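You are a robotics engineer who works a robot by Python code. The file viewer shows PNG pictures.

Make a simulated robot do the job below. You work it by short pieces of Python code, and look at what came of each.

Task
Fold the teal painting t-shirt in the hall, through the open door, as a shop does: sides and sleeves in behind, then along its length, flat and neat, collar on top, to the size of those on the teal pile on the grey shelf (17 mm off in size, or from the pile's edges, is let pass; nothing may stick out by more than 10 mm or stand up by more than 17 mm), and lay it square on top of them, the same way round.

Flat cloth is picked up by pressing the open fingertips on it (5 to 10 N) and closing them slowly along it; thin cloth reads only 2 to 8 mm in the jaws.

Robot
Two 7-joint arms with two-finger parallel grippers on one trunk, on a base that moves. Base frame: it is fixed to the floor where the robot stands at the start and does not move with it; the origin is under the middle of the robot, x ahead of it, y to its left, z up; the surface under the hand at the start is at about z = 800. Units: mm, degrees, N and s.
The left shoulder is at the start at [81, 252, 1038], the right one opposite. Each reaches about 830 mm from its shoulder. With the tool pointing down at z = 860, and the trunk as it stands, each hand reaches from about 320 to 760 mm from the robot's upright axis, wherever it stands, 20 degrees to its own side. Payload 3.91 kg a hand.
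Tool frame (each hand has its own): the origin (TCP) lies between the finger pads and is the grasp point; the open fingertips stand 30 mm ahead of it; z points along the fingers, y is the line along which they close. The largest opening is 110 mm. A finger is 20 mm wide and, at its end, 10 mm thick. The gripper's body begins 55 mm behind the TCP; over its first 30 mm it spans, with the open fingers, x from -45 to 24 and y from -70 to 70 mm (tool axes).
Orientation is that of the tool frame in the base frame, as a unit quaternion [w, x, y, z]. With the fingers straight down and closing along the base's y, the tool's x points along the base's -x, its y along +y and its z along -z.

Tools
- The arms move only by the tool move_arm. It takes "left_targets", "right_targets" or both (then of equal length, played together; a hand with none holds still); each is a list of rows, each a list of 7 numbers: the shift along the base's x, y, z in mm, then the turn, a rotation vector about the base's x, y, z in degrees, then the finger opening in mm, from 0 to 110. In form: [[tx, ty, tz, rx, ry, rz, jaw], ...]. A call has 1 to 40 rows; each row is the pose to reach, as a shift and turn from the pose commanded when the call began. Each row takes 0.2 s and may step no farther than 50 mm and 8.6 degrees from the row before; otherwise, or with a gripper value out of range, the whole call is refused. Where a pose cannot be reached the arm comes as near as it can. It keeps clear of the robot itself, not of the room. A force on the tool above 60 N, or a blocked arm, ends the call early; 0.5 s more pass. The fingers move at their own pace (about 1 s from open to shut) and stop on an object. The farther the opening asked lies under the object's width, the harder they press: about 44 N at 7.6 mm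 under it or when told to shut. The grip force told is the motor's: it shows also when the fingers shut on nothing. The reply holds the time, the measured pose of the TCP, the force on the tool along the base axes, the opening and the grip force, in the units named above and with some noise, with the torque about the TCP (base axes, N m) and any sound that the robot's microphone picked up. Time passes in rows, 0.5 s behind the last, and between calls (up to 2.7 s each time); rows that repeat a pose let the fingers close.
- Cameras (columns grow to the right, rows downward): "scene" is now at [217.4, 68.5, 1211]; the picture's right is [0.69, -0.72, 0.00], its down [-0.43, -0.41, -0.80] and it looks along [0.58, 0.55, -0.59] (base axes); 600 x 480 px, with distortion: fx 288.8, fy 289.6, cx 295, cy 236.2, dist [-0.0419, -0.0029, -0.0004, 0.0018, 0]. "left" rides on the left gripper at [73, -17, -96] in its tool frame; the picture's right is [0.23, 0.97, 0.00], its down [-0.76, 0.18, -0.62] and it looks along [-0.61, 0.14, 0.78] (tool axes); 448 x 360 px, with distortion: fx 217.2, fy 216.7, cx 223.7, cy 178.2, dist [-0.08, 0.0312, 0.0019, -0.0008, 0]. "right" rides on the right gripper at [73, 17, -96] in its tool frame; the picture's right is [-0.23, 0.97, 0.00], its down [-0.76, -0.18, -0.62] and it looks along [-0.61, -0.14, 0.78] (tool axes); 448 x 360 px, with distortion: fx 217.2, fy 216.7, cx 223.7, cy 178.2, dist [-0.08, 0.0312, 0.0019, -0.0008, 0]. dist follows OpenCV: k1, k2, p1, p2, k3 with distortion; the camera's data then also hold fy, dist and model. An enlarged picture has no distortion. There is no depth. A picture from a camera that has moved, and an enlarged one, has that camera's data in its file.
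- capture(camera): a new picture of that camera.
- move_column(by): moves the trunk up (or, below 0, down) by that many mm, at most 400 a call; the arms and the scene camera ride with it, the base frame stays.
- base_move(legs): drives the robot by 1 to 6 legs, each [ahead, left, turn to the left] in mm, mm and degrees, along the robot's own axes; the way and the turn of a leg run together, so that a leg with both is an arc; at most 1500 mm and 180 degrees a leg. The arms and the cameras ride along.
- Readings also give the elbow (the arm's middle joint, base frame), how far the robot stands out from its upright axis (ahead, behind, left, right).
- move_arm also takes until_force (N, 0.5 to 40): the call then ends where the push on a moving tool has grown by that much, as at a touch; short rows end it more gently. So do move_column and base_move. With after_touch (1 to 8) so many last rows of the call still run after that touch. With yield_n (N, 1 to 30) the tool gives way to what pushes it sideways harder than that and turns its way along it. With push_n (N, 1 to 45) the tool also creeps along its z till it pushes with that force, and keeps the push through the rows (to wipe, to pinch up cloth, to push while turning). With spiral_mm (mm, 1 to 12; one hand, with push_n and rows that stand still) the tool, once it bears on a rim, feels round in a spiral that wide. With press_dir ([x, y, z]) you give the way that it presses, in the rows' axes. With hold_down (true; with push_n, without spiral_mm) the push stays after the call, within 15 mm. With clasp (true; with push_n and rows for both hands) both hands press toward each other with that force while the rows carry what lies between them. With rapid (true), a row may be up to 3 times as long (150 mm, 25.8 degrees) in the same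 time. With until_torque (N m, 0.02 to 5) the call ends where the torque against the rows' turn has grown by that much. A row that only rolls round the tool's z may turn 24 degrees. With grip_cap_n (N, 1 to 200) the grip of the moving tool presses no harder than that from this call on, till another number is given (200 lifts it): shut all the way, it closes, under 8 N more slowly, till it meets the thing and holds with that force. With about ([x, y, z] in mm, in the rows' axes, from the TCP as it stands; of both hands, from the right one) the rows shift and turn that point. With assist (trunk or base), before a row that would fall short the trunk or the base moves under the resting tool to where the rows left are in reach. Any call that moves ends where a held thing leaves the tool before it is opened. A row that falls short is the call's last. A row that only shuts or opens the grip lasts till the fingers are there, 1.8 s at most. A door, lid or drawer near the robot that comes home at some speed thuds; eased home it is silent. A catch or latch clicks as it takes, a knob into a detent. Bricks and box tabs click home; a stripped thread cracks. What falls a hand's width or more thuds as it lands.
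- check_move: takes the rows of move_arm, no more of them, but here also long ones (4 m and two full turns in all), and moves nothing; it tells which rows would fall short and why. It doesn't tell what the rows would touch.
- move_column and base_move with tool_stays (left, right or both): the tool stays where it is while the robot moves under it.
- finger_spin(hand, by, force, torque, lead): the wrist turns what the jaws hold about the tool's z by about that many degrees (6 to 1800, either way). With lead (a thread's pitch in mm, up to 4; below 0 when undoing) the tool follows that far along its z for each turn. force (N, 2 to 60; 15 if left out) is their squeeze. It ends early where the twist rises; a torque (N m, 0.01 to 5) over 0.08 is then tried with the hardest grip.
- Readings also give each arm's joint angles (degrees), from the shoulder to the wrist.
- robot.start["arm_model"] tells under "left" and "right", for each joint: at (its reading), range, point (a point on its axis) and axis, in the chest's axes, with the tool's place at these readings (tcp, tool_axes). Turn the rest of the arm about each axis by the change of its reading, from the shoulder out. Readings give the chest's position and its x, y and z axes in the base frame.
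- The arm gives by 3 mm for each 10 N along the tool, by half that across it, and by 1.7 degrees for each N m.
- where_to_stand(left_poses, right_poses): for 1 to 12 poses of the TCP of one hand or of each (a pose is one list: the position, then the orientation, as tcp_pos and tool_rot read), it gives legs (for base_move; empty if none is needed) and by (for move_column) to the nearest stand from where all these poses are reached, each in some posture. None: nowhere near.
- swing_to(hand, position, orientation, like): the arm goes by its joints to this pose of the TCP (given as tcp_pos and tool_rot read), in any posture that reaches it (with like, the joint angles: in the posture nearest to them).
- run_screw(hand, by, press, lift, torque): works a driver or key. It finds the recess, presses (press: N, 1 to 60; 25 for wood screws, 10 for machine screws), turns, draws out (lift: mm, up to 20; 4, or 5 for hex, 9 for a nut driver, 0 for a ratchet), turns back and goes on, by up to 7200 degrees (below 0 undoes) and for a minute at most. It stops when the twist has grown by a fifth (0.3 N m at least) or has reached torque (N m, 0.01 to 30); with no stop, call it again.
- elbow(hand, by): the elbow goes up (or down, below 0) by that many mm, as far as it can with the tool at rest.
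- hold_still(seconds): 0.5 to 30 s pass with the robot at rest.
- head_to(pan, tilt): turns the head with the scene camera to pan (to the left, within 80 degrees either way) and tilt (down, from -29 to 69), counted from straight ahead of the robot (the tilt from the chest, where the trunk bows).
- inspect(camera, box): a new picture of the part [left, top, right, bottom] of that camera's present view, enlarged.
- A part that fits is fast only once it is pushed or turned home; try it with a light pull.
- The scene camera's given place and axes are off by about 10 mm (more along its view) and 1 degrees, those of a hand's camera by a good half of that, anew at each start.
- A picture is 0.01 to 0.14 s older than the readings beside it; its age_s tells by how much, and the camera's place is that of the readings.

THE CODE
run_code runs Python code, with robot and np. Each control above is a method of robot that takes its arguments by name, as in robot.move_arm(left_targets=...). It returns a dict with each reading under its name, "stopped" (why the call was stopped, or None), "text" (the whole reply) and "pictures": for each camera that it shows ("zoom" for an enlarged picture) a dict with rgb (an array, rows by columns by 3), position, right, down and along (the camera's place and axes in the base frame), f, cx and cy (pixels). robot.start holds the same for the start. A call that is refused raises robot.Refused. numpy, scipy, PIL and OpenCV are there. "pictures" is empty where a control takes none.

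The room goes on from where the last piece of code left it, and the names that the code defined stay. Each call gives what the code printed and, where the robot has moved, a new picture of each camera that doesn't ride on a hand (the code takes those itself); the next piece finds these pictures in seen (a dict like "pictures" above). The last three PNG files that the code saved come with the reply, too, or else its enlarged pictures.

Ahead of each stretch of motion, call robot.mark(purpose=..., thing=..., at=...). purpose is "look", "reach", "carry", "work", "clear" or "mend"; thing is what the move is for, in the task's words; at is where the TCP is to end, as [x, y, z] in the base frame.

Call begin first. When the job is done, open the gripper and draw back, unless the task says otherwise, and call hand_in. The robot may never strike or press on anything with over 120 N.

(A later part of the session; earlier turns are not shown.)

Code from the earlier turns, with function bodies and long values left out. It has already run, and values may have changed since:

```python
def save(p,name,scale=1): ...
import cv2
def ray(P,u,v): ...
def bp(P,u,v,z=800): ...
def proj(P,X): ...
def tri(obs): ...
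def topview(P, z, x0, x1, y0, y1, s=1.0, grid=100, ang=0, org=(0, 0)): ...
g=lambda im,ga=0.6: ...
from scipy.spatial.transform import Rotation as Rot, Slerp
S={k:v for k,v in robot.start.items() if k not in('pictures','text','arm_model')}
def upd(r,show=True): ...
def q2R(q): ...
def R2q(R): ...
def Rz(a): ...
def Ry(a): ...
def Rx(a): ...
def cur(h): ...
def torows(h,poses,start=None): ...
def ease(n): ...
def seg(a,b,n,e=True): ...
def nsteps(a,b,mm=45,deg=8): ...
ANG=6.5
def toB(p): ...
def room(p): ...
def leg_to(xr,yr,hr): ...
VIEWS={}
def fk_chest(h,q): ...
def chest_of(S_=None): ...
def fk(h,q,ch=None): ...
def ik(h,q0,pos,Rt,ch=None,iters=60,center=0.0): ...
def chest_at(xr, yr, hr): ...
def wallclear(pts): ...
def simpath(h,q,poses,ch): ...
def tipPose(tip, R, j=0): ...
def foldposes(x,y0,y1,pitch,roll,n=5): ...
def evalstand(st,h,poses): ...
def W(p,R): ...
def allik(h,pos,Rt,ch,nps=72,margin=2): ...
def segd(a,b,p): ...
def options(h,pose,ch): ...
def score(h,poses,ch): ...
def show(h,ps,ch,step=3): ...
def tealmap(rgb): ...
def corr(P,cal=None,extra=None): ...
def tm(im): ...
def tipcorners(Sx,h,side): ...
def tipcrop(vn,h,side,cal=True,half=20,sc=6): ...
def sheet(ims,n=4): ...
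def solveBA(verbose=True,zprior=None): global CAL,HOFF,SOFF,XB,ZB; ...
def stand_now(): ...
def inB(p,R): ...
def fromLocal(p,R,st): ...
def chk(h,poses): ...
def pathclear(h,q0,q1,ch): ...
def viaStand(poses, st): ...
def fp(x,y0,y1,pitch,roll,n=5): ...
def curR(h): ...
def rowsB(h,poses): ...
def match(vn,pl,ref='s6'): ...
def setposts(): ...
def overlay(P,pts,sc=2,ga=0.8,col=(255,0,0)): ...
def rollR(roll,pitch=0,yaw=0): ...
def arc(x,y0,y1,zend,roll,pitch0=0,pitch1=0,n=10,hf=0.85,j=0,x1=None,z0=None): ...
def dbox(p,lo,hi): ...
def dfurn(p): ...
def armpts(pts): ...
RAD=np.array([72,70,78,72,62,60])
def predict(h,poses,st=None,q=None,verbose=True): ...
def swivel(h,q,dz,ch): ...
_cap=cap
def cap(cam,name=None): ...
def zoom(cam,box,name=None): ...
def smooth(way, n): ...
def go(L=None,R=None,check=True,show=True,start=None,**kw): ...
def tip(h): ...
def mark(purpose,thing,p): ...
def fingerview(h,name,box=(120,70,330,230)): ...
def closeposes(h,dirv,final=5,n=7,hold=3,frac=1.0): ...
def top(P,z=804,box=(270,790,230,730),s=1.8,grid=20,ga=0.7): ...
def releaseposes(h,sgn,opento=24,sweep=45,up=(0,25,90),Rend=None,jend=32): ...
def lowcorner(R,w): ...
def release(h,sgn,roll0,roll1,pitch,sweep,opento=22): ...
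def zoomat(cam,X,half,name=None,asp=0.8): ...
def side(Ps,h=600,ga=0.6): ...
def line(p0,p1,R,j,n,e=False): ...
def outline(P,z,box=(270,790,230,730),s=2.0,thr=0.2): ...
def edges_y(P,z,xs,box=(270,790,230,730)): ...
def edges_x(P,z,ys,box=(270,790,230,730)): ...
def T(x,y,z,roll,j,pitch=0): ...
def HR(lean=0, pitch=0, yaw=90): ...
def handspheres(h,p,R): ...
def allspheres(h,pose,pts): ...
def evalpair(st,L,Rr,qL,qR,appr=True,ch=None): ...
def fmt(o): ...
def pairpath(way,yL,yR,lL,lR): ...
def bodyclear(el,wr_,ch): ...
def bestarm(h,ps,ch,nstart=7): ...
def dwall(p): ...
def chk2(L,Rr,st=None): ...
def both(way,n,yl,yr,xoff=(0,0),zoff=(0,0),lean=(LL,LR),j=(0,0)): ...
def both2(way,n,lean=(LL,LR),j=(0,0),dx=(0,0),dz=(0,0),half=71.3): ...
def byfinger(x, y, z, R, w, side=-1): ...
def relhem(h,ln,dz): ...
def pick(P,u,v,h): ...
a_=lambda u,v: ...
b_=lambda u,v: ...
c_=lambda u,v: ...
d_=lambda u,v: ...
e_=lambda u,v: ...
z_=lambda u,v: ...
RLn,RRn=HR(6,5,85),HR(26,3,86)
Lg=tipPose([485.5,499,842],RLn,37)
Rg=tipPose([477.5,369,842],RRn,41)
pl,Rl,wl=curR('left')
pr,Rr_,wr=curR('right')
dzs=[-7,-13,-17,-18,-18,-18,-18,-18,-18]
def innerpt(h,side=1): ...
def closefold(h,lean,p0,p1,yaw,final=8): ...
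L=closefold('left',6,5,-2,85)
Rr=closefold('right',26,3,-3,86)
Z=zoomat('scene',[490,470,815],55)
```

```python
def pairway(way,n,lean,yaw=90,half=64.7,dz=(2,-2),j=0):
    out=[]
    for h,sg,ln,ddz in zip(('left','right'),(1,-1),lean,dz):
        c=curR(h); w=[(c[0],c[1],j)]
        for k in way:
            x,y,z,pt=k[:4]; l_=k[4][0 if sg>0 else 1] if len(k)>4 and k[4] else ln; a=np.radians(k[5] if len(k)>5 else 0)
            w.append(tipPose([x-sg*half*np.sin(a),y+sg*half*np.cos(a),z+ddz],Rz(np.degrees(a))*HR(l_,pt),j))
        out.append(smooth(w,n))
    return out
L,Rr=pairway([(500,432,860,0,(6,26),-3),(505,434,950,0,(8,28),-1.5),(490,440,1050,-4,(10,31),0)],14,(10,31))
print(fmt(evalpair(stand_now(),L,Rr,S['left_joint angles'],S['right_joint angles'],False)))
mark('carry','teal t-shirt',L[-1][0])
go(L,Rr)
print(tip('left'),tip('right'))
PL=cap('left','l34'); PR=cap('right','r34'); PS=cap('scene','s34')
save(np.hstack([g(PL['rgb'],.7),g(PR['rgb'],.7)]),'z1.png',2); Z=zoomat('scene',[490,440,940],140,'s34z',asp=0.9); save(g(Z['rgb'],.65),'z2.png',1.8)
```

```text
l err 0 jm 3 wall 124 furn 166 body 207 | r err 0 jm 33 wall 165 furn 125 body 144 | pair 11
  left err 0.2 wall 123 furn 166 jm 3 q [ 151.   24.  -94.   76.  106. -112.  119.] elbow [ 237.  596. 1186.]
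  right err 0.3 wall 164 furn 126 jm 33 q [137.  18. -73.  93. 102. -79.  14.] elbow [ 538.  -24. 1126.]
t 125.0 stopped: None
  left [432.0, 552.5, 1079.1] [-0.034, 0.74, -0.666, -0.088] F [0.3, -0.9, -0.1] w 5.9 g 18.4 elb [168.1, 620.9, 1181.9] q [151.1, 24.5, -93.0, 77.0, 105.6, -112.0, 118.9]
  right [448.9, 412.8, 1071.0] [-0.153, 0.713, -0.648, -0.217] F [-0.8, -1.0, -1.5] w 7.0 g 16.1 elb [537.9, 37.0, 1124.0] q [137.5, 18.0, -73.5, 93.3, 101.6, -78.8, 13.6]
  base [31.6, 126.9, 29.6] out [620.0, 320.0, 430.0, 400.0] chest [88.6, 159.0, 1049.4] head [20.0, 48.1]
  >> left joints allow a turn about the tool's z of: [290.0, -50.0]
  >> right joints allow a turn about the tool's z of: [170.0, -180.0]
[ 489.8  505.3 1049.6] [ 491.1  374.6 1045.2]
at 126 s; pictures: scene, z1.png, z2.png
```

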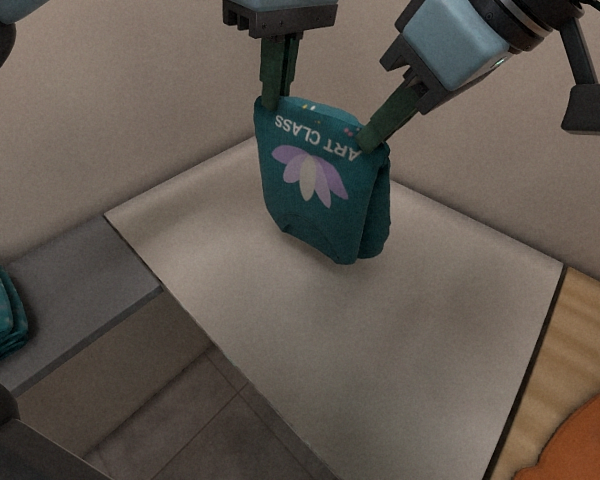

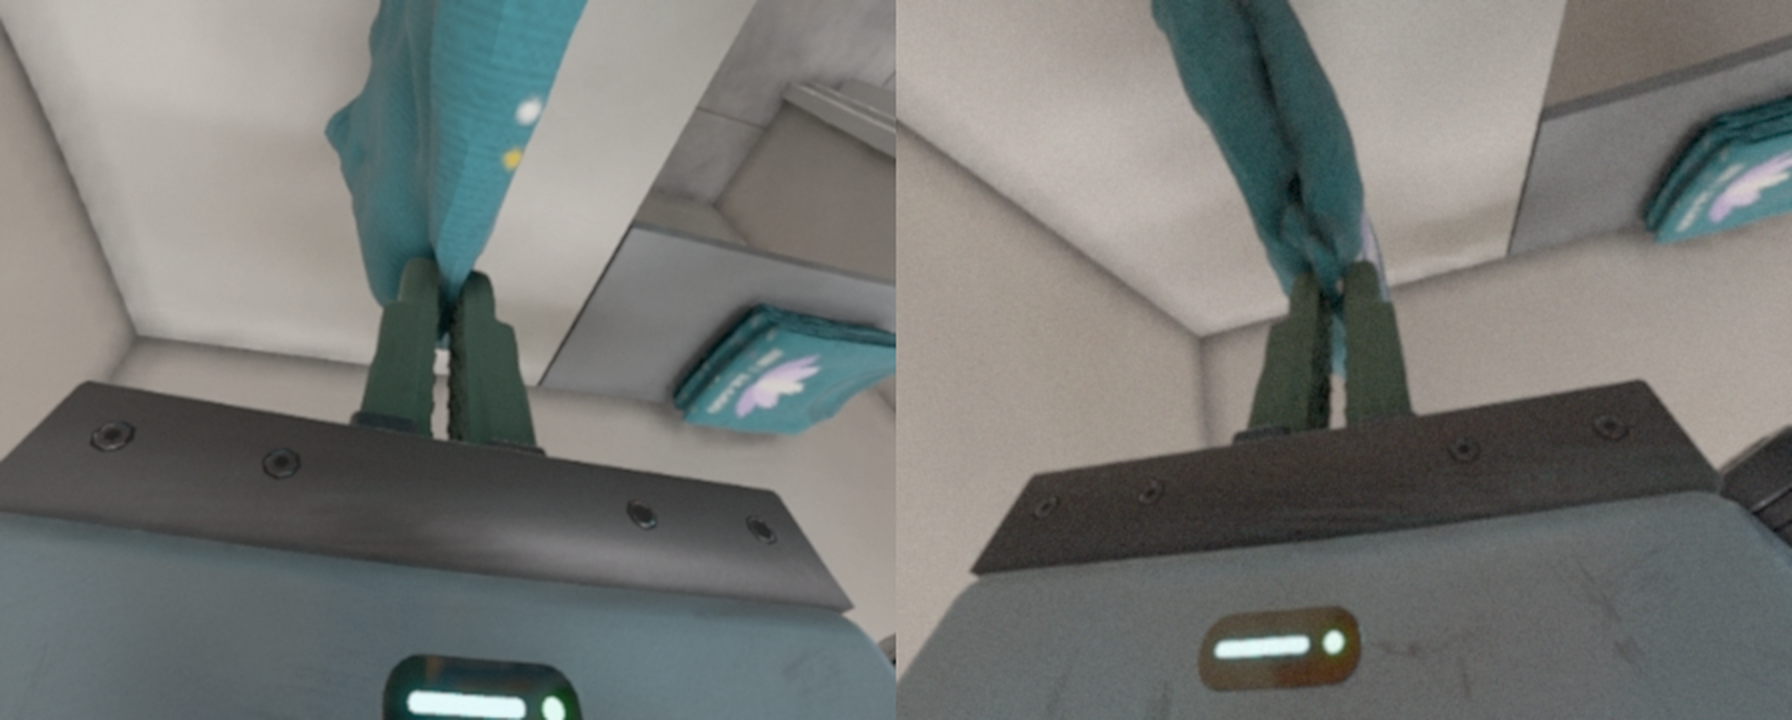

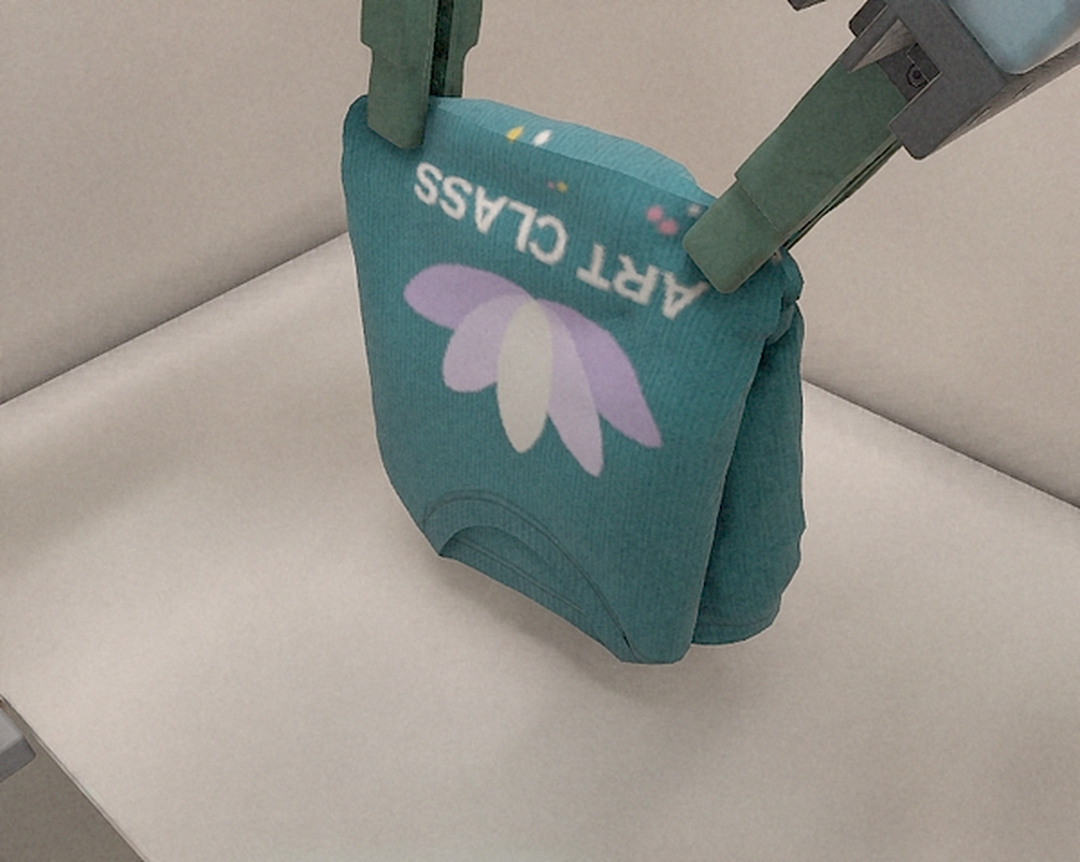

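```python
def planeview(P,org,ex,ey,u0,u1,v0,v1,s=2,grid=20,ga=0.65):
    Pc=corr(P); us=np.arange(u0,u1,1/s); vs=np.arange(v1,v0,-1/s); U,V=np.meshgrid(us,vs)
    X=np.array(org)+U.reshape(-1,1)*np.array(ex)+V.reshape(-1,1)*np.array(ey); X=Rz(ANG).apply(X)
    uv=proj(Pc,X).reshape(U.shape+(2,)).astype(np.float32); im=cv2.remap(g(P['rgb'],ga),uv[...,0],uv[...,1],cv2.INTER_CUBIC); ov=im.copy()
    for u in np.arange(np.ceil(u0/grid)*grid,u1,grid): cv2.line(ov,(int((u-u0)*s),0),(int((u-u0)*s),im.shape[0]),(255,255,0),1)
    for v in np.arange(np.ceil(v0/grid)*grid,v1,grid): cv2.line(ov,(0,int((v1-v)*s)),(im.shape[1],int((v1-v)*s)),(255,255,0),1)
    im=cv2.addWeighted(im,.75,ov,.25,0)
    for u in np.arange(np.ceil(u0/grid)*grid,u1,grid): cv2.putText(im,str(int(abs(u))),(int((u-u0)*s)+2,12),0,0.38,(255,255,0),1)
    for v in np.arange(np.ceil(v0/grid)*grid,v1,grid): cv2.putText(im,str(int(v)),(2,int((v1-v)*s)-2),0,0.38,(255,255,0),1)
    return im
Z=VIEWS['s34z']
save(np.hstack([planeview(Z,[x,0,0],[0,-1,0],[0,0,1],-570,-300,800,1090) for x in(468,480,505)]),'z1.png')
def onplane(P,u,v,x):
    o,w=ray(P,u,v); o=room(o); w=room(w); return o+w*(x-o[0])/w[0]
zz=lambda u,v:pick(Z,u,v,862)
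for n,uv in dict(colL=(441,556),colR=(622,660),shR=(684,655),shL=(392,490),hemR=(772,630),topL=(348,108),topR=(800,280)).items(): print(n,[onplane(*zz(*uv),x) for x in(468,480,490,505)])
A=zoom('right',[90,0,270,170]); B=zoom('left',[140,0,320,170]); save(side([B,A],700),'z2.png')
```

```text
colL [array([468. , 479.7, 858.2]), array([480. , 492.8, 839.2]), array([490. , 503.8, 823.4]), array([505. , 520.2, 799.6])]
colR [array([468. , 372.8, 873.3]), array([480. , 379.9, 855.2]), array([490. , 385.8, 840.1]), array([505. , 394.6, 817.4])]
shR [array([468. , 346.4, 900.5]), array([480. , 352. , 883.9]), array([490. , 356.7, 870. ]), array([505. , 363.7, 849.3])]
shL [array([468. , 511.4, 881. ]), array([480. , 526.3, 863.3]), array([490. , 538.7, 848.5]), array([505. , 557.3, 826.4])]
hemR [array([468. , 317.6, 940.4]), array([480. , 321.6, 926. ]), array([490. , 324.9, 914. ]), array([505. , 329.9, 896. ])]
topL [array([ 468. ,  513.3, 1057.4]), array([ 480. ,  528.3, 1049.6]), array([ 490. ,  540.8, 1043.1]), array([ 505. ,  559.6, 1033.4])]
topR [array([ 468. ,  339.7, 1063. ]), array([ 480. ,  344.9, 1055.5]), array([ 490. ,  349.2, 1049.3]), array([ 505. ,  355.8, 1039.9])]
at 126 s; pictures: z1.png, z2.png
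```

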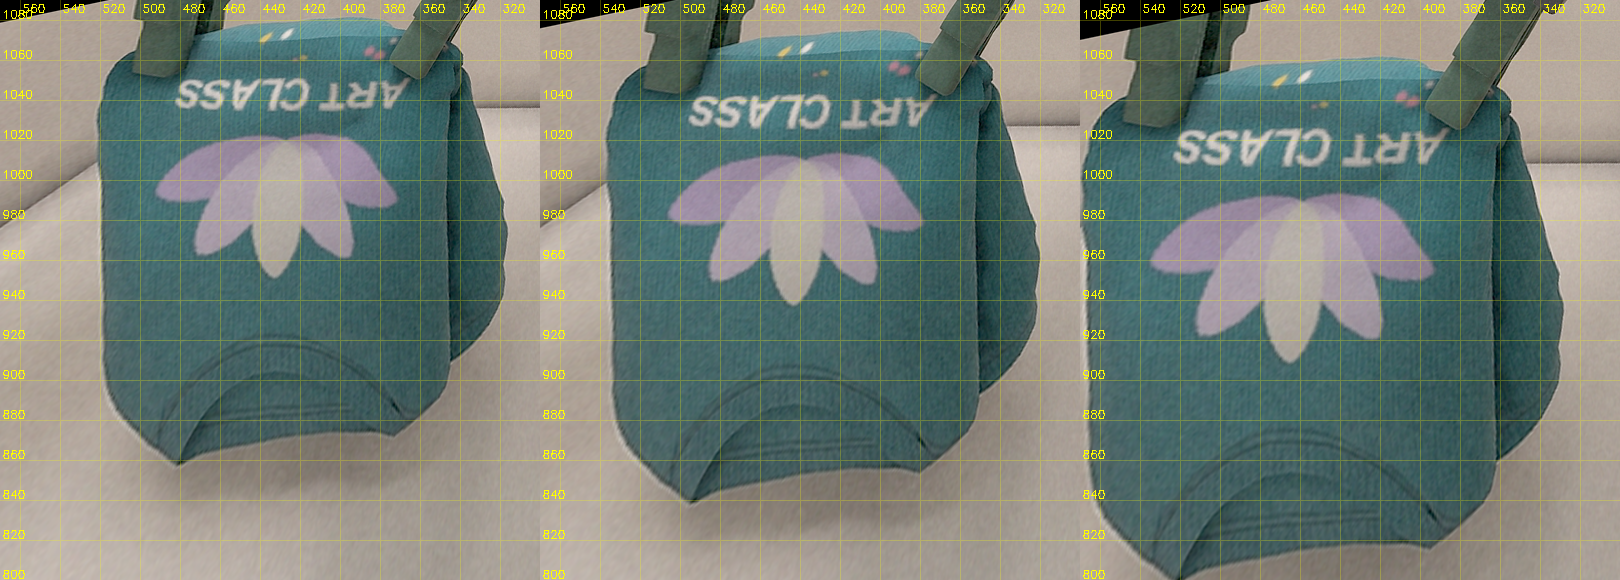

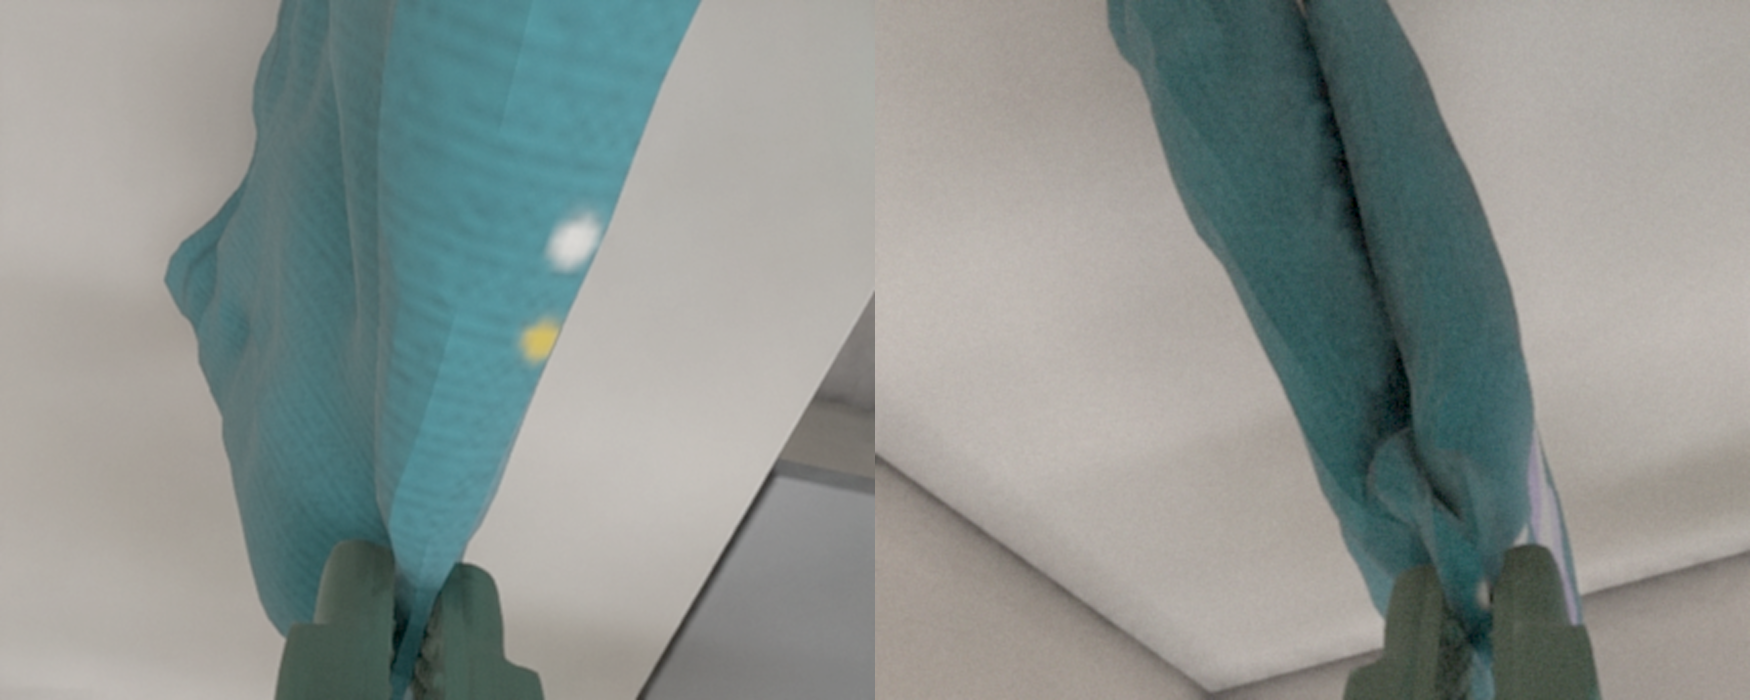

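```python
mark('carry','teal t-shirt',curR('left')[0]+[0,0,60])
upd(robot.move_column(by=60))
print(tip('left'),tip('right'),S['chest axes'],S['trunk travel left (down, up)'])
x,y,h_=S['robot x, y, heading']; cl_=Rz(-h_).apply(np.array(S['chest position'])-[x,y,0]); Cl_=Rz(-h_).as_matrix()@np.array(S['chest axes']).T
print(cl_,np.degrees(np.arcsin(-Cl_[2,0])))
CH_LOCAL=(cl_*[1,0,1],Ry(np.degrees(np.arcsin(-Cl_[2,0]))).as_matrix())
```

```text
t 127.4 stopped: None
  left [432.5, 553.5, 1137.7] [-0.034, 0.74, -0.666, -0.088] F [0.0, -1.3, 0.2] w 5.9 g 19.4 elb [170.9, 615.0, 1227.0] q [144.3, 23.3, -88.3, 74.0, 101.4, -114.9, 117.6]
  right [449.3, 413.1, 1130.0] [-0.151, 0.712, -0.65, -0.219] F [-0.6, -0.8, -0.9] w 7.0 g 15.8 elb [524.0, 79.9, 1103.8] q [118.2, 9.5, -51.6, 90.7, 85.0, -97.5, 13.0]
  base [31.6, 126.9, 29.6] out [620.0, 300.0, 430.0, 360.0] chest [80.2, 154.3, 1106.1] head [20.0, 48.1]
[ 490.4  506.3 1108.2] [ 491.4  374.9 1104.2] [[0.7528, 0.427, -0.501], [-0.4935, 0.8697, -0.0002], [0.4356, 0.2473, 0.8655]] [-361.0, 153.0]
[  55.8   -0.2 1106.1] 30.066181550044995
at 127 s; pictures: scene
```

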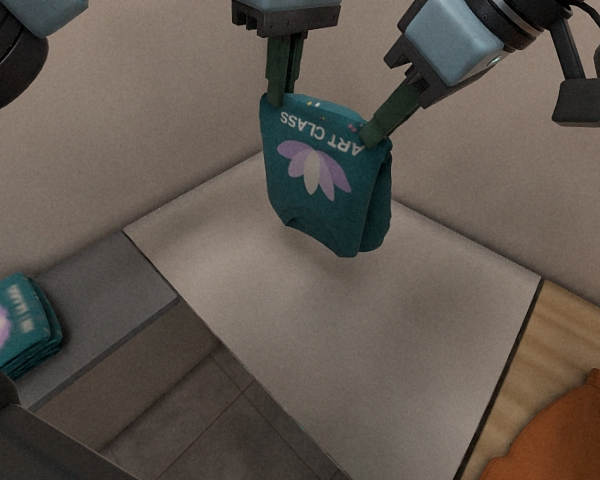

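```python
qL=np.array(S['left_joint angles']); qR=np.array(S['right_joint angles']); s0=stand_now()
YC=722; LEAN=(18,39)
def mk(x,y,z,pt,lean,a,half=65.2,dz=(2,-2)):
    return [tipPose([x-sg*half*np.sin(np.radians(a)),y+sg*half*np.cos(np.radians(a)),z+d],Rz(a)*HR(l,pt),0) for sg,l,d in zip((1,-1),lean,dz)]
def joinpath(starts,keys,n):
    # the same timing for both hands
    from scipy.interpolate import PchipInterpolator
    Pm=np.array([(starts[0][0]+starts[1][0])/2]+[(k[0][0]+k[1][0])/2 for k in keys]); Rs=[starts[0][1]]+[k[0][1] for k in keys]
    d=np.r_[0,np.maximum(np.linalg.norm(np.diff(Pm,axis=0),axis=1),[5*np.degrees((b*a.inv()).magnitude()) for a,b in zip(Rs,Rs[1:])])]; s=np.cumsum(d); s/=s[-1]; out=[]
    tips_=[np.array([w[0]+w[1].apply([0,0,30]) for w in [starts[i]]+[k[i] for k in keys]]) for i in(0,1)]
    mid=PchipInterpolator(s,(tips_[0]+tips_[1])/2); dv=(tips_[0]-tips_[1])/2
    sph=PchipInterpolator(s,np.c_[np.linalg.norm(dv[:,:2],axis=1),np.unwrap(np.arctan2(dv[:,1],dv[:,0])),dv[:,2]])
    for i,sg in((0,1),(1,-1)):
        sl=Slerp(s,Rot.concatenate([starts[i][1]]+[k[i][1] for k in keys])); o=[]
        for t in ease(n):
            t=min(t,1.); r_,a_,z_=sph(t); o.append(tipPose(mid(t)+sg*np.array([r_*np.cos(a_),r_*np.sin(a_),z_]),sl(t),0))
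        out.append(o)
    return out
LAY=[(-85,1005,-38),(-20,955,-34),(40,910,-29),(70,888,-26),(93,875,-24)]
def simB(st,dzl=0,dzr=0,verbose=True):
    ch=chest_at(*st); qs=[swivel('left',qL,dzl,ch) if dzl else qL,swivel('right',qR,dzr,ch) if dzr else qR]; starts=[]
    for h,q in zip(('left','right'),qs):
        p,R,_,_=fk(h,q,ch); starts.append((p,Rot.from_matrix(R),0))
    A=joinpath(starts,[mk(-125,YC,1092,-40,LEAN,0),mk(-140,YC,1032,-41,LEAN,0)],10)
    B=joinpath([A[0][-1],A[1][-1]],[mk(x,YC,z,pt,LEAN,0) for x,z,pt in LAY],7)
    o=evalpair(st,A[0]+B[0],A[1]+B[1],qs[0],qs[1],False)
    sw=1e9
    for t in np.linspace(0,1,9):
        c2=chest_at(*(np.array(s0)*(1-t)+np.array(st)*t))
        for h,q in zip(('left','right'),qs):
            p,R,pts,_=fk(h,q,c2); c_,r_=allspheres(h,(p,Rot.from_matrix(R)),pts); sw=min(sw,(dwall(c_)-r_).min())
    if verbose: print(st,dzl,dzr,fmt(o),'sweep',round(sw),np.round(o['left']['q']),np.round(o['right']['q']))
    return A,B,o
for st in((30,130,78),(30,150,78),(50,140,84),(10,140,76),(10,160,80),(40,165,86),(30,150,70)):
    for dzl in(0,45): simB(st,dzl)
```

```text
(30, 130, 78) 0 0 l err 0 jm 1 wall 8 furn 150 body 146 | r err 0 jm 8 wall 149 furn 77 body 88 | pair -32 sweep 47 [ 127.   -4. -110.   52.   82.  -92.   64.] [ 94.  22. -75. 115.  37. -74.  84.]
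(30, 130, 78) 45 0 l err 0 jm 5 wall 8 furn 152 body 144 | r err 0 jm 8 wall 149 furn 77 body 88 | pair -29 sweep 47 [ 129.   -5. -115.   52.   87.  -89.   64.] [ 94.  22. -75. 115.  37. -74.  84.]
(30, 150, 78) 0 0 l err 0 jm 1 wall 2 furn 152 body 149 | r err 0 jm 9 wall 132 furn 78 body 74 | pair -25 sweep 27 [ 128.   -2. -110.   60.   82.  -93.   68.] [ 94.  23. -76. 119.  36. -76.  87.]
(30, 150, 78) 45 0 l err 0 jm 4 wall 2 furn 154 body 147 | r err 0 jm 9 wall 132 furn 78 body 74 | pair -22 sweep 27 [ 130.   -3. -114.   60.   87.  -90.   69.] [ 94.  23. -76. 119.  36. -76.  87.]
(50, 140, 84) 0 0 l err 0 jm 1 wall 3 furn 149 body 137 | r err 0 jm 12 wall 132 furn 75 body 85 | pair -38 sweep 39 [ 126.  -10. -109.   49.   81.  -91.   60.] [ 93.  26. -74. 121.  34. -78.  91.]
(50, 140, 84) 45 0 l err 0 jm 5 wall 3 furn 152 body 135 | r err 0 jm 12 wall 132 furn 75 body 85 | pair -34 sweep 39 [ 128.  -11. -115.   49.   87.  -89.   61.] [ 93.  26. -74. 121.  34. -78.  91.]
(10, 140, 76) 0 0 l err 0 jm 1 wall 6 furn 151 body 146 | r err 0 jm 9 wall 144 furn 76 body 81 | pair -25 sweep 37 [ 127.   -3. -111.   54.   83.  -93.   67.] [ 94.  23. -74. 116.  38. -73.  83.]
(10, 140, 76) 45 0 l err 0 jm 4 wall 6 furn 153 body 145 | r err 0 jm 9 wall 144 furn 76 body 81 | pair -22 sweep 37 [ 129.   -4. -115.   54.   87.  -91.   67.] [ 94.  23. -74. 116.  38. -73.  83.]
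(10, 160, 80) 0 0 l err 0 jm 1 wall -2 furn 150 body 138 | r err 0 jm 13 wall 120 furn 74 body 69 | pair -23 sweep 19 [ 127.   -9. -110.   53.   83.  -93.   67.] [ 92.  29. -74. 124.  35. -76.  88.]
(10, 160, 80) 45 0 l err 0 jm 4 wall -3 furn 153 body 136 | r err 0 jm 13 wall 120 furn 74 body 69 | pair -20 sweep 18 [ 129.  -10. -114.   53.   87.  -91.   67.] [ 92.  29. -74. 124.  35. -76.  88.]
(40, 165, 86) 0 0 l err 0 jm 1 wall -5 furn 150 body 132 | r err 0 jm 15 wall 109 furn 75 body 67 | pair -31 sweep 18 [ 126.  -13. -109.   51.   81.  -92.   63.] [ 92.  31. -75. 128.  32. -81.  94.]
(40, 165, 86) 45 0 l err 0 jm 5 wall -5 furn 152 body 130 | r err 0 jm 15 wall 109 furn 75 body 67 | pair -27 sweep 18 [ 129.  -14. -114.   51.   87.  -89.   64.] [ 92.  31. -75. 128.  32. -81.  94.]
(30, 150, 70) 0 0 l err 0 jm 1 wall 7 furn 157 body 175 | r err 0 jm 1 wall 151 furn 94 body 72 | pair -15 sweep 30 [ 132.   11. -114.   73.   85.  -92.   76.] [ 99.  14. -81. 111.  39. -70.  85.]
(30, 150, 70) 45 0 l err 0 jm 2 wall 7 furn 157 body 174 | r err 0 jm 1 wall 151 furn 94 body 72 | pair -14 sweep 30 [ 132.   11. -115.   73.   86.  -92.   76.] [ 99.  14. -81. 111.  39. -70.  85.]
at 127 s; pictures: none, as the robot has not moved
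```

```python
NAMES=['body']*6+['neck','wrist','cam','camarm','fing','tip','elb','fa25','fa50','fa75','wr','upper']
def detail(st,L,Rr,q0=None,ch=None):
    ch=ch or chest_at(*st); q0=q0 or (S['left_joint angles'],S['right_joint angles']); oL=simpath('left',q0[0],L,ch); oR=simpath('right',q0[1],Rr,ch)
    for i,(a,b,pa,pb) in enumerate(zip(oL,oR,L,Rr)):
        ca,ra=allspheres('left',pa,a[3]); cb,rb=allspheres('right',pb,b[3]); D=np.linalg.norm(ca[:,None]-cb[None],axis=2)-ra[:,None]-rb[None]; k=np.unravel_index(D.argmin(),D.shape); w=dwall(ca)-ra
        print(i,np.round(pa[0]+pa[1].apply([0,0,30])),'pair',round(D.min()),NAMES[k[0]],NAMES[k[1]],'wall',round(w.min()),NAMES[w.argmin()],'qL',np.round(a[0]),'qR',np.round(b[0]))
A,B,o=simB((30,130,76),0); detail((30,130,76),A[0]+B[0],A[1]+B[1]); print(chk2(A[0]+B[0],A[1]+B[1],(30,130,76))[:600])
```

```text
(30, 130, 76) 0 0 l err 0 jm 1 wall 9 furn 151 body 152 | r err 0 jm 6 wall 153 furn 79 body 87 | pair -30 sweep 47 [ 127.   -0. -111.   57.   82.  -92.   66.] [ 95.  19. -76. 113.  37. -73.  84.]
0 [ -21.  728. 1108.] pair 12 cam body wall 36 body qL [ 147.   23.  -94.   71.  102. -114.  110.] qR [118.   7. -52.  91.  83. -95.  19.]
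1 [ -36.  743. 1108.] pair 9 cam body wall 24 body qL [ 148.   22.  -98.   68.  102. -114.  100.] qR [117.   5. -53.  92.  80. -92.  28.]
2 [ -52.  757. 1107.] pair 8 cam body wall 15 body qL [ 150.   21. -103.   66.  100. -114.   89.] qR [117.   1. -54.  92.  75. -89.  38.]
3 [ -68.  769. 1106.] pair 7 cam body wall 9 body qL [ 150.   20. -106.   66.   97. -114.   79.] qR [116.  -3. -56.  91.  69. -85.  50.]
4 [ -84.  778. 1104.] pair -1 fa50 body wall 10 body qL [ 151.   21. -109.   67.   93. -114.   69.] qR [116.  -7. -57.  90.  63. -83.  61.]
5 [-100.  784. 1101.] pair -16 fa50 body wall 15 body qL [ 151.   22. -111.   71.   90. -113.   61.] qR [115. -11. -59.  89.  56. -81.  73.]
6 [-114.  787. 1097.] pair -25 fa50 body wall 23 body qL [ 152.   24. -113.   76.   86. -112.   54.] qR [114. -14. -60.  88.  49. -80.  85.]
7 [-126.  787. 1093.] pair -30 fa50 body wall 32 body qL [ 153.   26. -114.   81.   83. -111.   49.] qR [112. -17. -61.  88.  43. -80.  93.]
8 [-135.  787. 1064.] pair -22 fa50 body wall 32 body qL [ 151.   28. -116.   85.   82. -109.   52.] qR [109. -17. -64.  88.  40. -78.  95.]
9 [-140.  787. 1034.] pair -14 fa50 body wall 32 body qL [ 149.   29. -117.   87.   80. -107.   55.] qR [106. -16. -67.  89.  38. -75.  96.]
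10 [-115.  787. 1023.] pair -8 fa50 body wall 32 body qL [ 147.   26. -116.   85.   81. -107.   56.] qR [105. -13. -68.  93.  38. -76.  95.]
11 [ -81.  787. 1004.] pair -1 fa50 body wall 32 body qL [ 144.   22. -115.   82.   82. -105.   59.] qR [103.  -7. -68.  98.  39. -77.  94.]
12 [-42. 787. 975.] pair 8 fa50 body wall 32 body qL [ 140.   17. -114.   78.   83. -103.   62.] qR [101.  -1. -70. 103.  38. -77.  93.]
13 [ -2. 787. 943.] pair 9 cam body wall 32 body qL [ 136.   12. -113.   73.   83. -100.   64.] qR [ 99.   6. -72. 107.  38. -76.  90.]
14 [ 37. 787. 914.] pair 9 cam body wall 32 body qL [ 133.    7. -112.   67.   82.  -97.   66.] qR [ 97.  11. -73. 110.  38. -75.  88.]
15 [ 69. 787. 890.] pair 9 cam body wall 32 body qL [ 129.    3. -111.   61.   82.  -94.   66.] qR [ 96.  16. -75. 112.  37. -74.  85.]
16 [ 93. 787. 877.] pair 9 cam body wall 32 body qL [ 127.   -0. -111.   57.   82.  -92.   66.] qR [ 95.  19. -76. 113.  37. -73.  84.]
every row is in reach
at 128 s; pictures: scene
```

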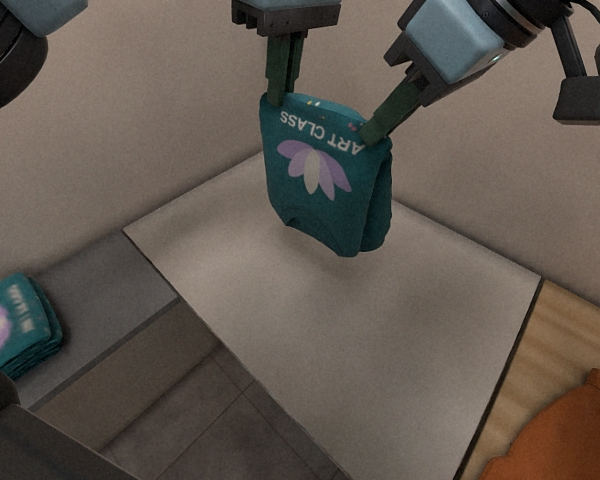

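```python
def simB(st,p0,dzl=0,dzr=0,lean=LEAN,ch=None,q=None):
    ch=ch or chest_at(*st); qs=q or [swivel('left',qL,dzl,ch) if dzl else qL,swivel('right',qR,dzr,ch) if dzr else qR]; starts=[]
    for h,q_ in zip(('left','right'),qs):
        p,R,_,_=fk(h,q_,ch); starts.append((p,Rot.from_matrix(R),0))
    A=joinpath(starts,[mk(-70,YC-25,1085,p0*0.8,(lean[0]-2,lean[1]-2),10),mk(-128,YC-3,1070,p0,lean,0),mk(-138,YC,1032,p0,lean,0)],10)
    lay=[(x,z,p0+(-22-p0)*(i+1)/5) for i,(x,z,_) in enumerate(LAY)]
    B=joinpath([A[0][-1],A[1][-1]],[mk(x,YC,z,pt,lean,0) for x,z,pt in lay],6)
    return A,B,evalpair(st,A[0]+B[0],A[1]+B[1],qs[0],qs[1],False,ch)
for p0 in(-22,-30):
  for st in((30,130,70),(10,130,72),(-10,130,74),(-10,140,68),(10,150,70),(-30,140,72),(30,140,76),(0,150,76)):
    for dzl in(0,45):
        A,B,o=simB(st,p0,dzl); print(p0,st,dzl,fmt(o))
```

```text
-22 (30, 130, 70) 0 l err 0 jm 1 wall -4 furn 153 body 180 | r err 24 jm 1 wall 169 furn 145 body 26 | pair -11
-22 (30, 130, 70) 45 l err 0 jm 8 wall -1 furn 158 body 175 | r err 25 jm 1 wall 169 furn 145 body 26 | pair -4
-22 (10, 130, 72) 0 l err 0 jm 1 wall -6 furn 151 body 164 | r err 0 jm 1 wall 167 furn 134 body 68 | pair -8
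-22 (10, 130, 72) 45 l err 0 jm 9 wall -1 furn 157 body 160 | r err 0 jm 1 wall 167 furn 134 body 68 | pair -2
-22 (-10, 130, 74) 0 l err 0 jm 1 wall -6 furn 149 body 149 | r err 0 jm 4 wall 162 furn 89 body 74 | pair -7
-22 (-10, 130, 74) 45 l err 0 jm 9 wall -1 furn 154 body 145 | r err 0 jm 4 wall 162 furn 89 body 74 | pair -1
-22 (-10, 140, 68) 0 l err 0 jm 1 wall -18 furn 152 body 172 | r err 0 jm 1 wall 169 furn 142 body 58 | pair 1
-22 (-10, 140, 68) 45 l err 0 jm 8 wall -14 furn 158 body 168 | r err 0 jm 1 wall 169 furn 142 body 58 | pair 6
-22 (10, 150, 70) 0 l err 0 jm 1 wall -16 furn 153 body 174 | r err 0 jm 1 wall 153 furn 145 body 47 | pair -0
-22 (10, 150, 70) 45 l err 0 jm 8 wall -13 furn 158 body 169 | r err 0 jm 1 wall 153 furn 145 body 47 | pair 6
-22 (-30, 140, 72) 0 l err 0 jm 1 wall -16 furn 150 body 149 | r err 0 jm 6 wall 157 furn 88 body 68 | pair 0
-22 (-30, 140, 72) 45 l err 0 jm 9 wall -11 furn 155 body 146 | r err 0 jm 6 wall 157 furn 88 body 68 | pair 7
-22 (30, 140, 76) 0 l err 0 jm 1 wall -2 furn 151 body 159 | r err 0 jm 1 wall 147 furn 105 body 64 | pair -11
-22 (30, 140, 76) 45 l err 0 jm 9 wall 4 furn 157 body 155 | r err 0 jm 1 wall 147 furn 105 body 64 | pair -4
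-22 (0, 150, 76) 0 l err 0 jm 1 wall -11 furn 150 body 149 | r err 0 jm 5 wall 137 furn 91 body 59 | pair -3
-22 (0, 150, 76) 45 l err 0 jm 9 wall -5 furn 156 body 145 | r err 0 jm 5 wall 137 furn 91 body 59 | pair 4
-30 (30, 130, 70) 0 l err 0 jm 1 wall 18 furn 155 body 178 | r err 2 jm 1 wall 169 furn 145 body 56 | pair -12
-30 (30, 130, 70) 45 l err 0 jm 5 wall 22 furn 158 body 175 | r err 2 jm 1 wall 169 furn 145 body 56 | pair -8
-30 (10, 130, 72) 0 l err 0 jm 1 wall 17 furn 153 body 163 | r err 0 jm 2 wall 166 furn 89 body 77 | pair -11
-30 (10, 130, 72) 45 l err 0 jm 6 wall 23 furn 157 body 160 | r err 0 jm 2 wall 166 furn 89 body 77 | pair -6
-30 (-10, 130, 74) 0 l err 0 jm 1 wall 18 furn 151 body 148 | r err 0 jm 7 wall 161 furn 85 body 82 | pair -11
-30 (-10, 130, 74) 45 l err 0 jm 6 wall 24 furn 154 body 145 | r err 0 jm 7 wall 161 furn 85 body 82 | pair -6
-30 (-10, 140, 68) 0 l err 0 jm 1 wall 7 furn 155 body 170 | r err 0 jm 1 wall 169 furn 90 body 70 | pair -1
-30 (-10, 140, 68) 45 l err 0 jm 5 wall 10 furn 158 body 168 | r err 0 jm 1 wall 169 furn 90 body 70 | pair 2
-30 (10, 150, 70) 0 l err 0 jm 1 wall 8 furn 156 body 172 | r err 0 jm 1 wall 152 furn 99 body 61 | pair -1
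-30 (10, 150, 70) 45 l err 0 jm 5 wall 11 furn 158 body 169 | r err 0 jm 1 wall 152 furn 99 body 61 | pair 1
-30 (-30, 140, 72) 0 l err 0 jm 1 wall 9 furn 151 body 148 | r err 0 jm 8 wall 156 furn 83 body 77 | pair -3
-30 (-30, 140, 72) 45 l err 0 jm 6 wall 15 furn 155 body 146 | r err 0 jm 8 wall 156 furn 83 body 77 | pair 1
-30 (30, 140, 76) 0 l err 0 jm 1 wall 22 furn 153 body 158 | r err 0 jm 3 wall 147 furn 90 body 70 | pair -13
-30 (30, 140, 76) 45 l err 0 jm 6 wall 28 furn 157 body 155 | r err 0 jm 3 wall 147 furn 90 body 70 | pair -8
-30 (0, 150, 76) 0 l err 0 jm 1 wall 13 furn 152 body 148 | r err 0 jm 8 wall 137 furn 86 body 66 | pair -6
-30 (0, 150, 76) 45 l err 0 jm 6 wall 20 furn 156 body 145 | r err 0 jm 8 wall 137 furn 86 body 66 | pair -2
at 128 s; pictures: none, as the robot has not moved
```

```python
import inspect as _ins
print({k:S[k] for k in S})
print(NAMES)
P=cap('scene','s_now'); 
```

```text
{'stopped': None, 'time_s': 127.4, 'left_tcp_pos': [432.5, 553.5, 1137.7], 'left_tool_rot': [-0.034, 0.74, -0.666, -0.088], 'left_wrist_force': [0.0, -1.3, 0.2], 'left_ft_torque': [-0.02, -0.03, -0.01], 'left_width': 5.9, 'left_grasp_force': 19.4, 'left_joint angles': [144.3, 23.3, -88.3, 74.0, 101.4, -114.9, 117.6], 'left_elbow': [170.9, 615.0, 1227.0], 'right_tcp_pos': [449.3, 413.1, 1130.0], 'right_tool_rot': [-0.151, 0.712, -0.65, -0.219], 'right_wrist_force': [-0.6, -0.8, -0.9], 'right_ft_torque': [0.28, -0.06, -0.1], 'right_width': 7.0, 'right_grasp_force': 15.8, 'right_joint angles': [118.2, 9.5, -51.6, 90.7, 85.0, -97.5, 13.0], 'right_elbow': [524.0, 79.9, 1103.8], 'trunk travel left (down, up)': [-361.0, 153.0], 'robot x, y, heading': [31.6, 126.9, 29.6], 'stands out': [620.0, 300.0, 430.0, 360.0], 'chest position': [80.2, 154.3, 1106.1], 'chest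 axes': [[0.7528, 0.427, -0.501], [-0.4935, 0.8697, -0.0002], [0.4356, 0.2473, 0.8655]], 'head pan, tilt': [20.0, 48.1], "right joints allow a turn about the tool's z of": [170.0, -180.0], "left joints allow a turn about the tool's z of": [290.0, -50.0], 'left_mean force': [-0.33, -0.54, 4.7], 'right_mean force': [-1.61, -0.99, 3.93]}
['body', 'body', 'body', 'body', 'body', 'body', 'neck', 'wrist', 'cam', 'camarm', 'fing', 'tip', 'elb', 'fa25', 'fa50', 'fa75', 'wr', 'upper']
at 128 s; pictures: none, as the robot has not moved
```

View /tmp

```text
4.0K	/tmp
```

```python
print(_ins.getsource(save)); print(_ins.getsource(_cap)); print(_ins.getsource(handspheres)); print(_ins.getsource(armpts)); print(RAD); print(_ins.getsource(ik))
P=cap('scene'); save(g(P['rgb'],0.8),'a_scene',1.6)
Pl=cap('left'); save(g(Pl['rgb'],0.8),'a_left',1.6)
Pr=cap('right'); save(g(Pr['rgb'],0.8),'a_right',1.6)
```

```text
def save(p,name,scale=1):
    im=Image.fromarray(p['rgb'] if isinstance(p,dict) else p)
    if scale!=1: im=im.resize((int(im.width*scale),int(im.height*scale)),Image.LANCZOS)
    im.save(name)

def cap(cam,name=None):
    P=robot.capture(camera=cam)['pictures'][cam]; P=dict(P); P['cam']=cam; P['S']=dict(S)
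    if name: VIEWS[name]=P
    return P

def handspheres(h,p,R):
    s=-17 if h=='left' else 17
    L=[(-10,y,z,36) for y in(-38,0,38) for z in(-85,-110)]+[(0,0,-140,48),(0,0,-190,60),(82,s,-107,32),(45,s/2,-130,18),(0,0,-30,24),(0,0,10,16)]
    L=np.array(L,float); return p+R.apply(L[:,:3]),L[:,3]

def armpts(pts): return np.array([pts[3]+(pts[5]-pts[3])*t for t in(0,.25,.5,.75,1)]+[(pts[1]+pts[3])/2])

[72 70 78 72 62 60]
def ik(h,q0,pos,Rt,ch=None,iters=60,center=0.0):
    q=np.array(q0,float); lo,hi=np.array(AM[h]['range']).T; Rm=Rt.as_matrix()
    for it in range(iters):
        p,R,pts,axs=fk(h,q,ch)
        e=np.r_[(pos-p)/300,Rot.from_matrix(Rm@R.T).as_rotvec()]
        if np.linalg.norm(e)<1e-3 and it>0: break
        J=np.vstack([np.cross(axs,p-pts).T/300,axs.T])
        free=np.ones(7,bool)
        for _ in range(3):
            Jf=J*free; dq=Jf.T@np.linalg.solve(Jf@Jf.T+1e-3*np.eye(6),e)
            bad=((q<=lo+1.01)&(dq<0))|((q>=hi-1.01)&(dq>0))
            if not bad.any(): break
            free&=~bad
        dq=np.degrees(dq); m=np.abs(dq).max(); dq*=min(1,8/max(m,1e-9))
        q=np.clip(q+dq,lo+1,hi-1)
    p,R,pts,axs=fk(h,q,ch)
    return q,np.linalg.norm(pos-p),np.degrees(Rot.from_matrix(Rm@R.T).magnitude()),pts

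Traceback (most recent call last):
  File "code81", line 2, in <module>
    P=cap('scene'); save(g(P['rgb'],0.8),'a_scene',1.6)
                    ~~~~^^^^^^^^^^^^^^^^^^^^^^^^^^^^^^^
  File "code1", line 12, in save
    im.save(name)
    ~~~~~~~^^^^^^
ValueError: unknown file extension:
at 128 s; pictures: none, as the robot has not moved
```

```python
P=cap('scene'); save(g(P['rgb'],0.8),'a_scene.png',1.6)
Pl=cap('left'); save(g(Pl['rgb'],0.8),'a_left.png',1.6)
Pr=cap('right'); save(g(Pr['rgb'],0.8),'a_right.png',1.6)
print(list(VIEWS.keys()))
```

```text
['s5', 'l5', 'pile_s5', 'pile_l5', 's6', 'r6', 's6_slvR', 's6_hemR', 's6_top', 's6_hemL', 's0', 's1', 's3', 's4', 'l0', 'r0', 's7', 's8', 'l8', 'r8', 'l9', 'r9', 's9', 'pile_s9', 'pile_l9', 's10', 's11', 'l11', 'r11', 'l12', 'r12', 'l13', 'r13', 'l14', 'r14', 'l15', 'r15', 's15', 's15z', 'l16', 'r16', 's16', 's16z', 'a', 'b', 'c', 'd', 's17z', 's17', 'l18', 'r18', 'l19', 'r19', 's19', 's19z', 'l20', 'r20', 's20', 's20z', 'l21', 'r21', 's21', 's21z', 'pile_s21', 's22', 's22z', 's23', 's23z', 'l24', 'r24', 'l25', 'r25', 'l26', 'r26', 's26', 'l27', 'r27', 's27', 's27z', 'l28', 'r28', 's28', 's28z', 'a28', 'b28', 'c28', 'd28', 'e28', 'l29', 's29z', 'l30', 'r30', 's30', 's30z', 'l31', 'r31', 'l32', 'r32', 'l33', 'r33', 'l34', 'r34', 's34', 's34z', 's_now']
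at 128 s; pictures: a_scene.png, a_left.png, a_right.png
```

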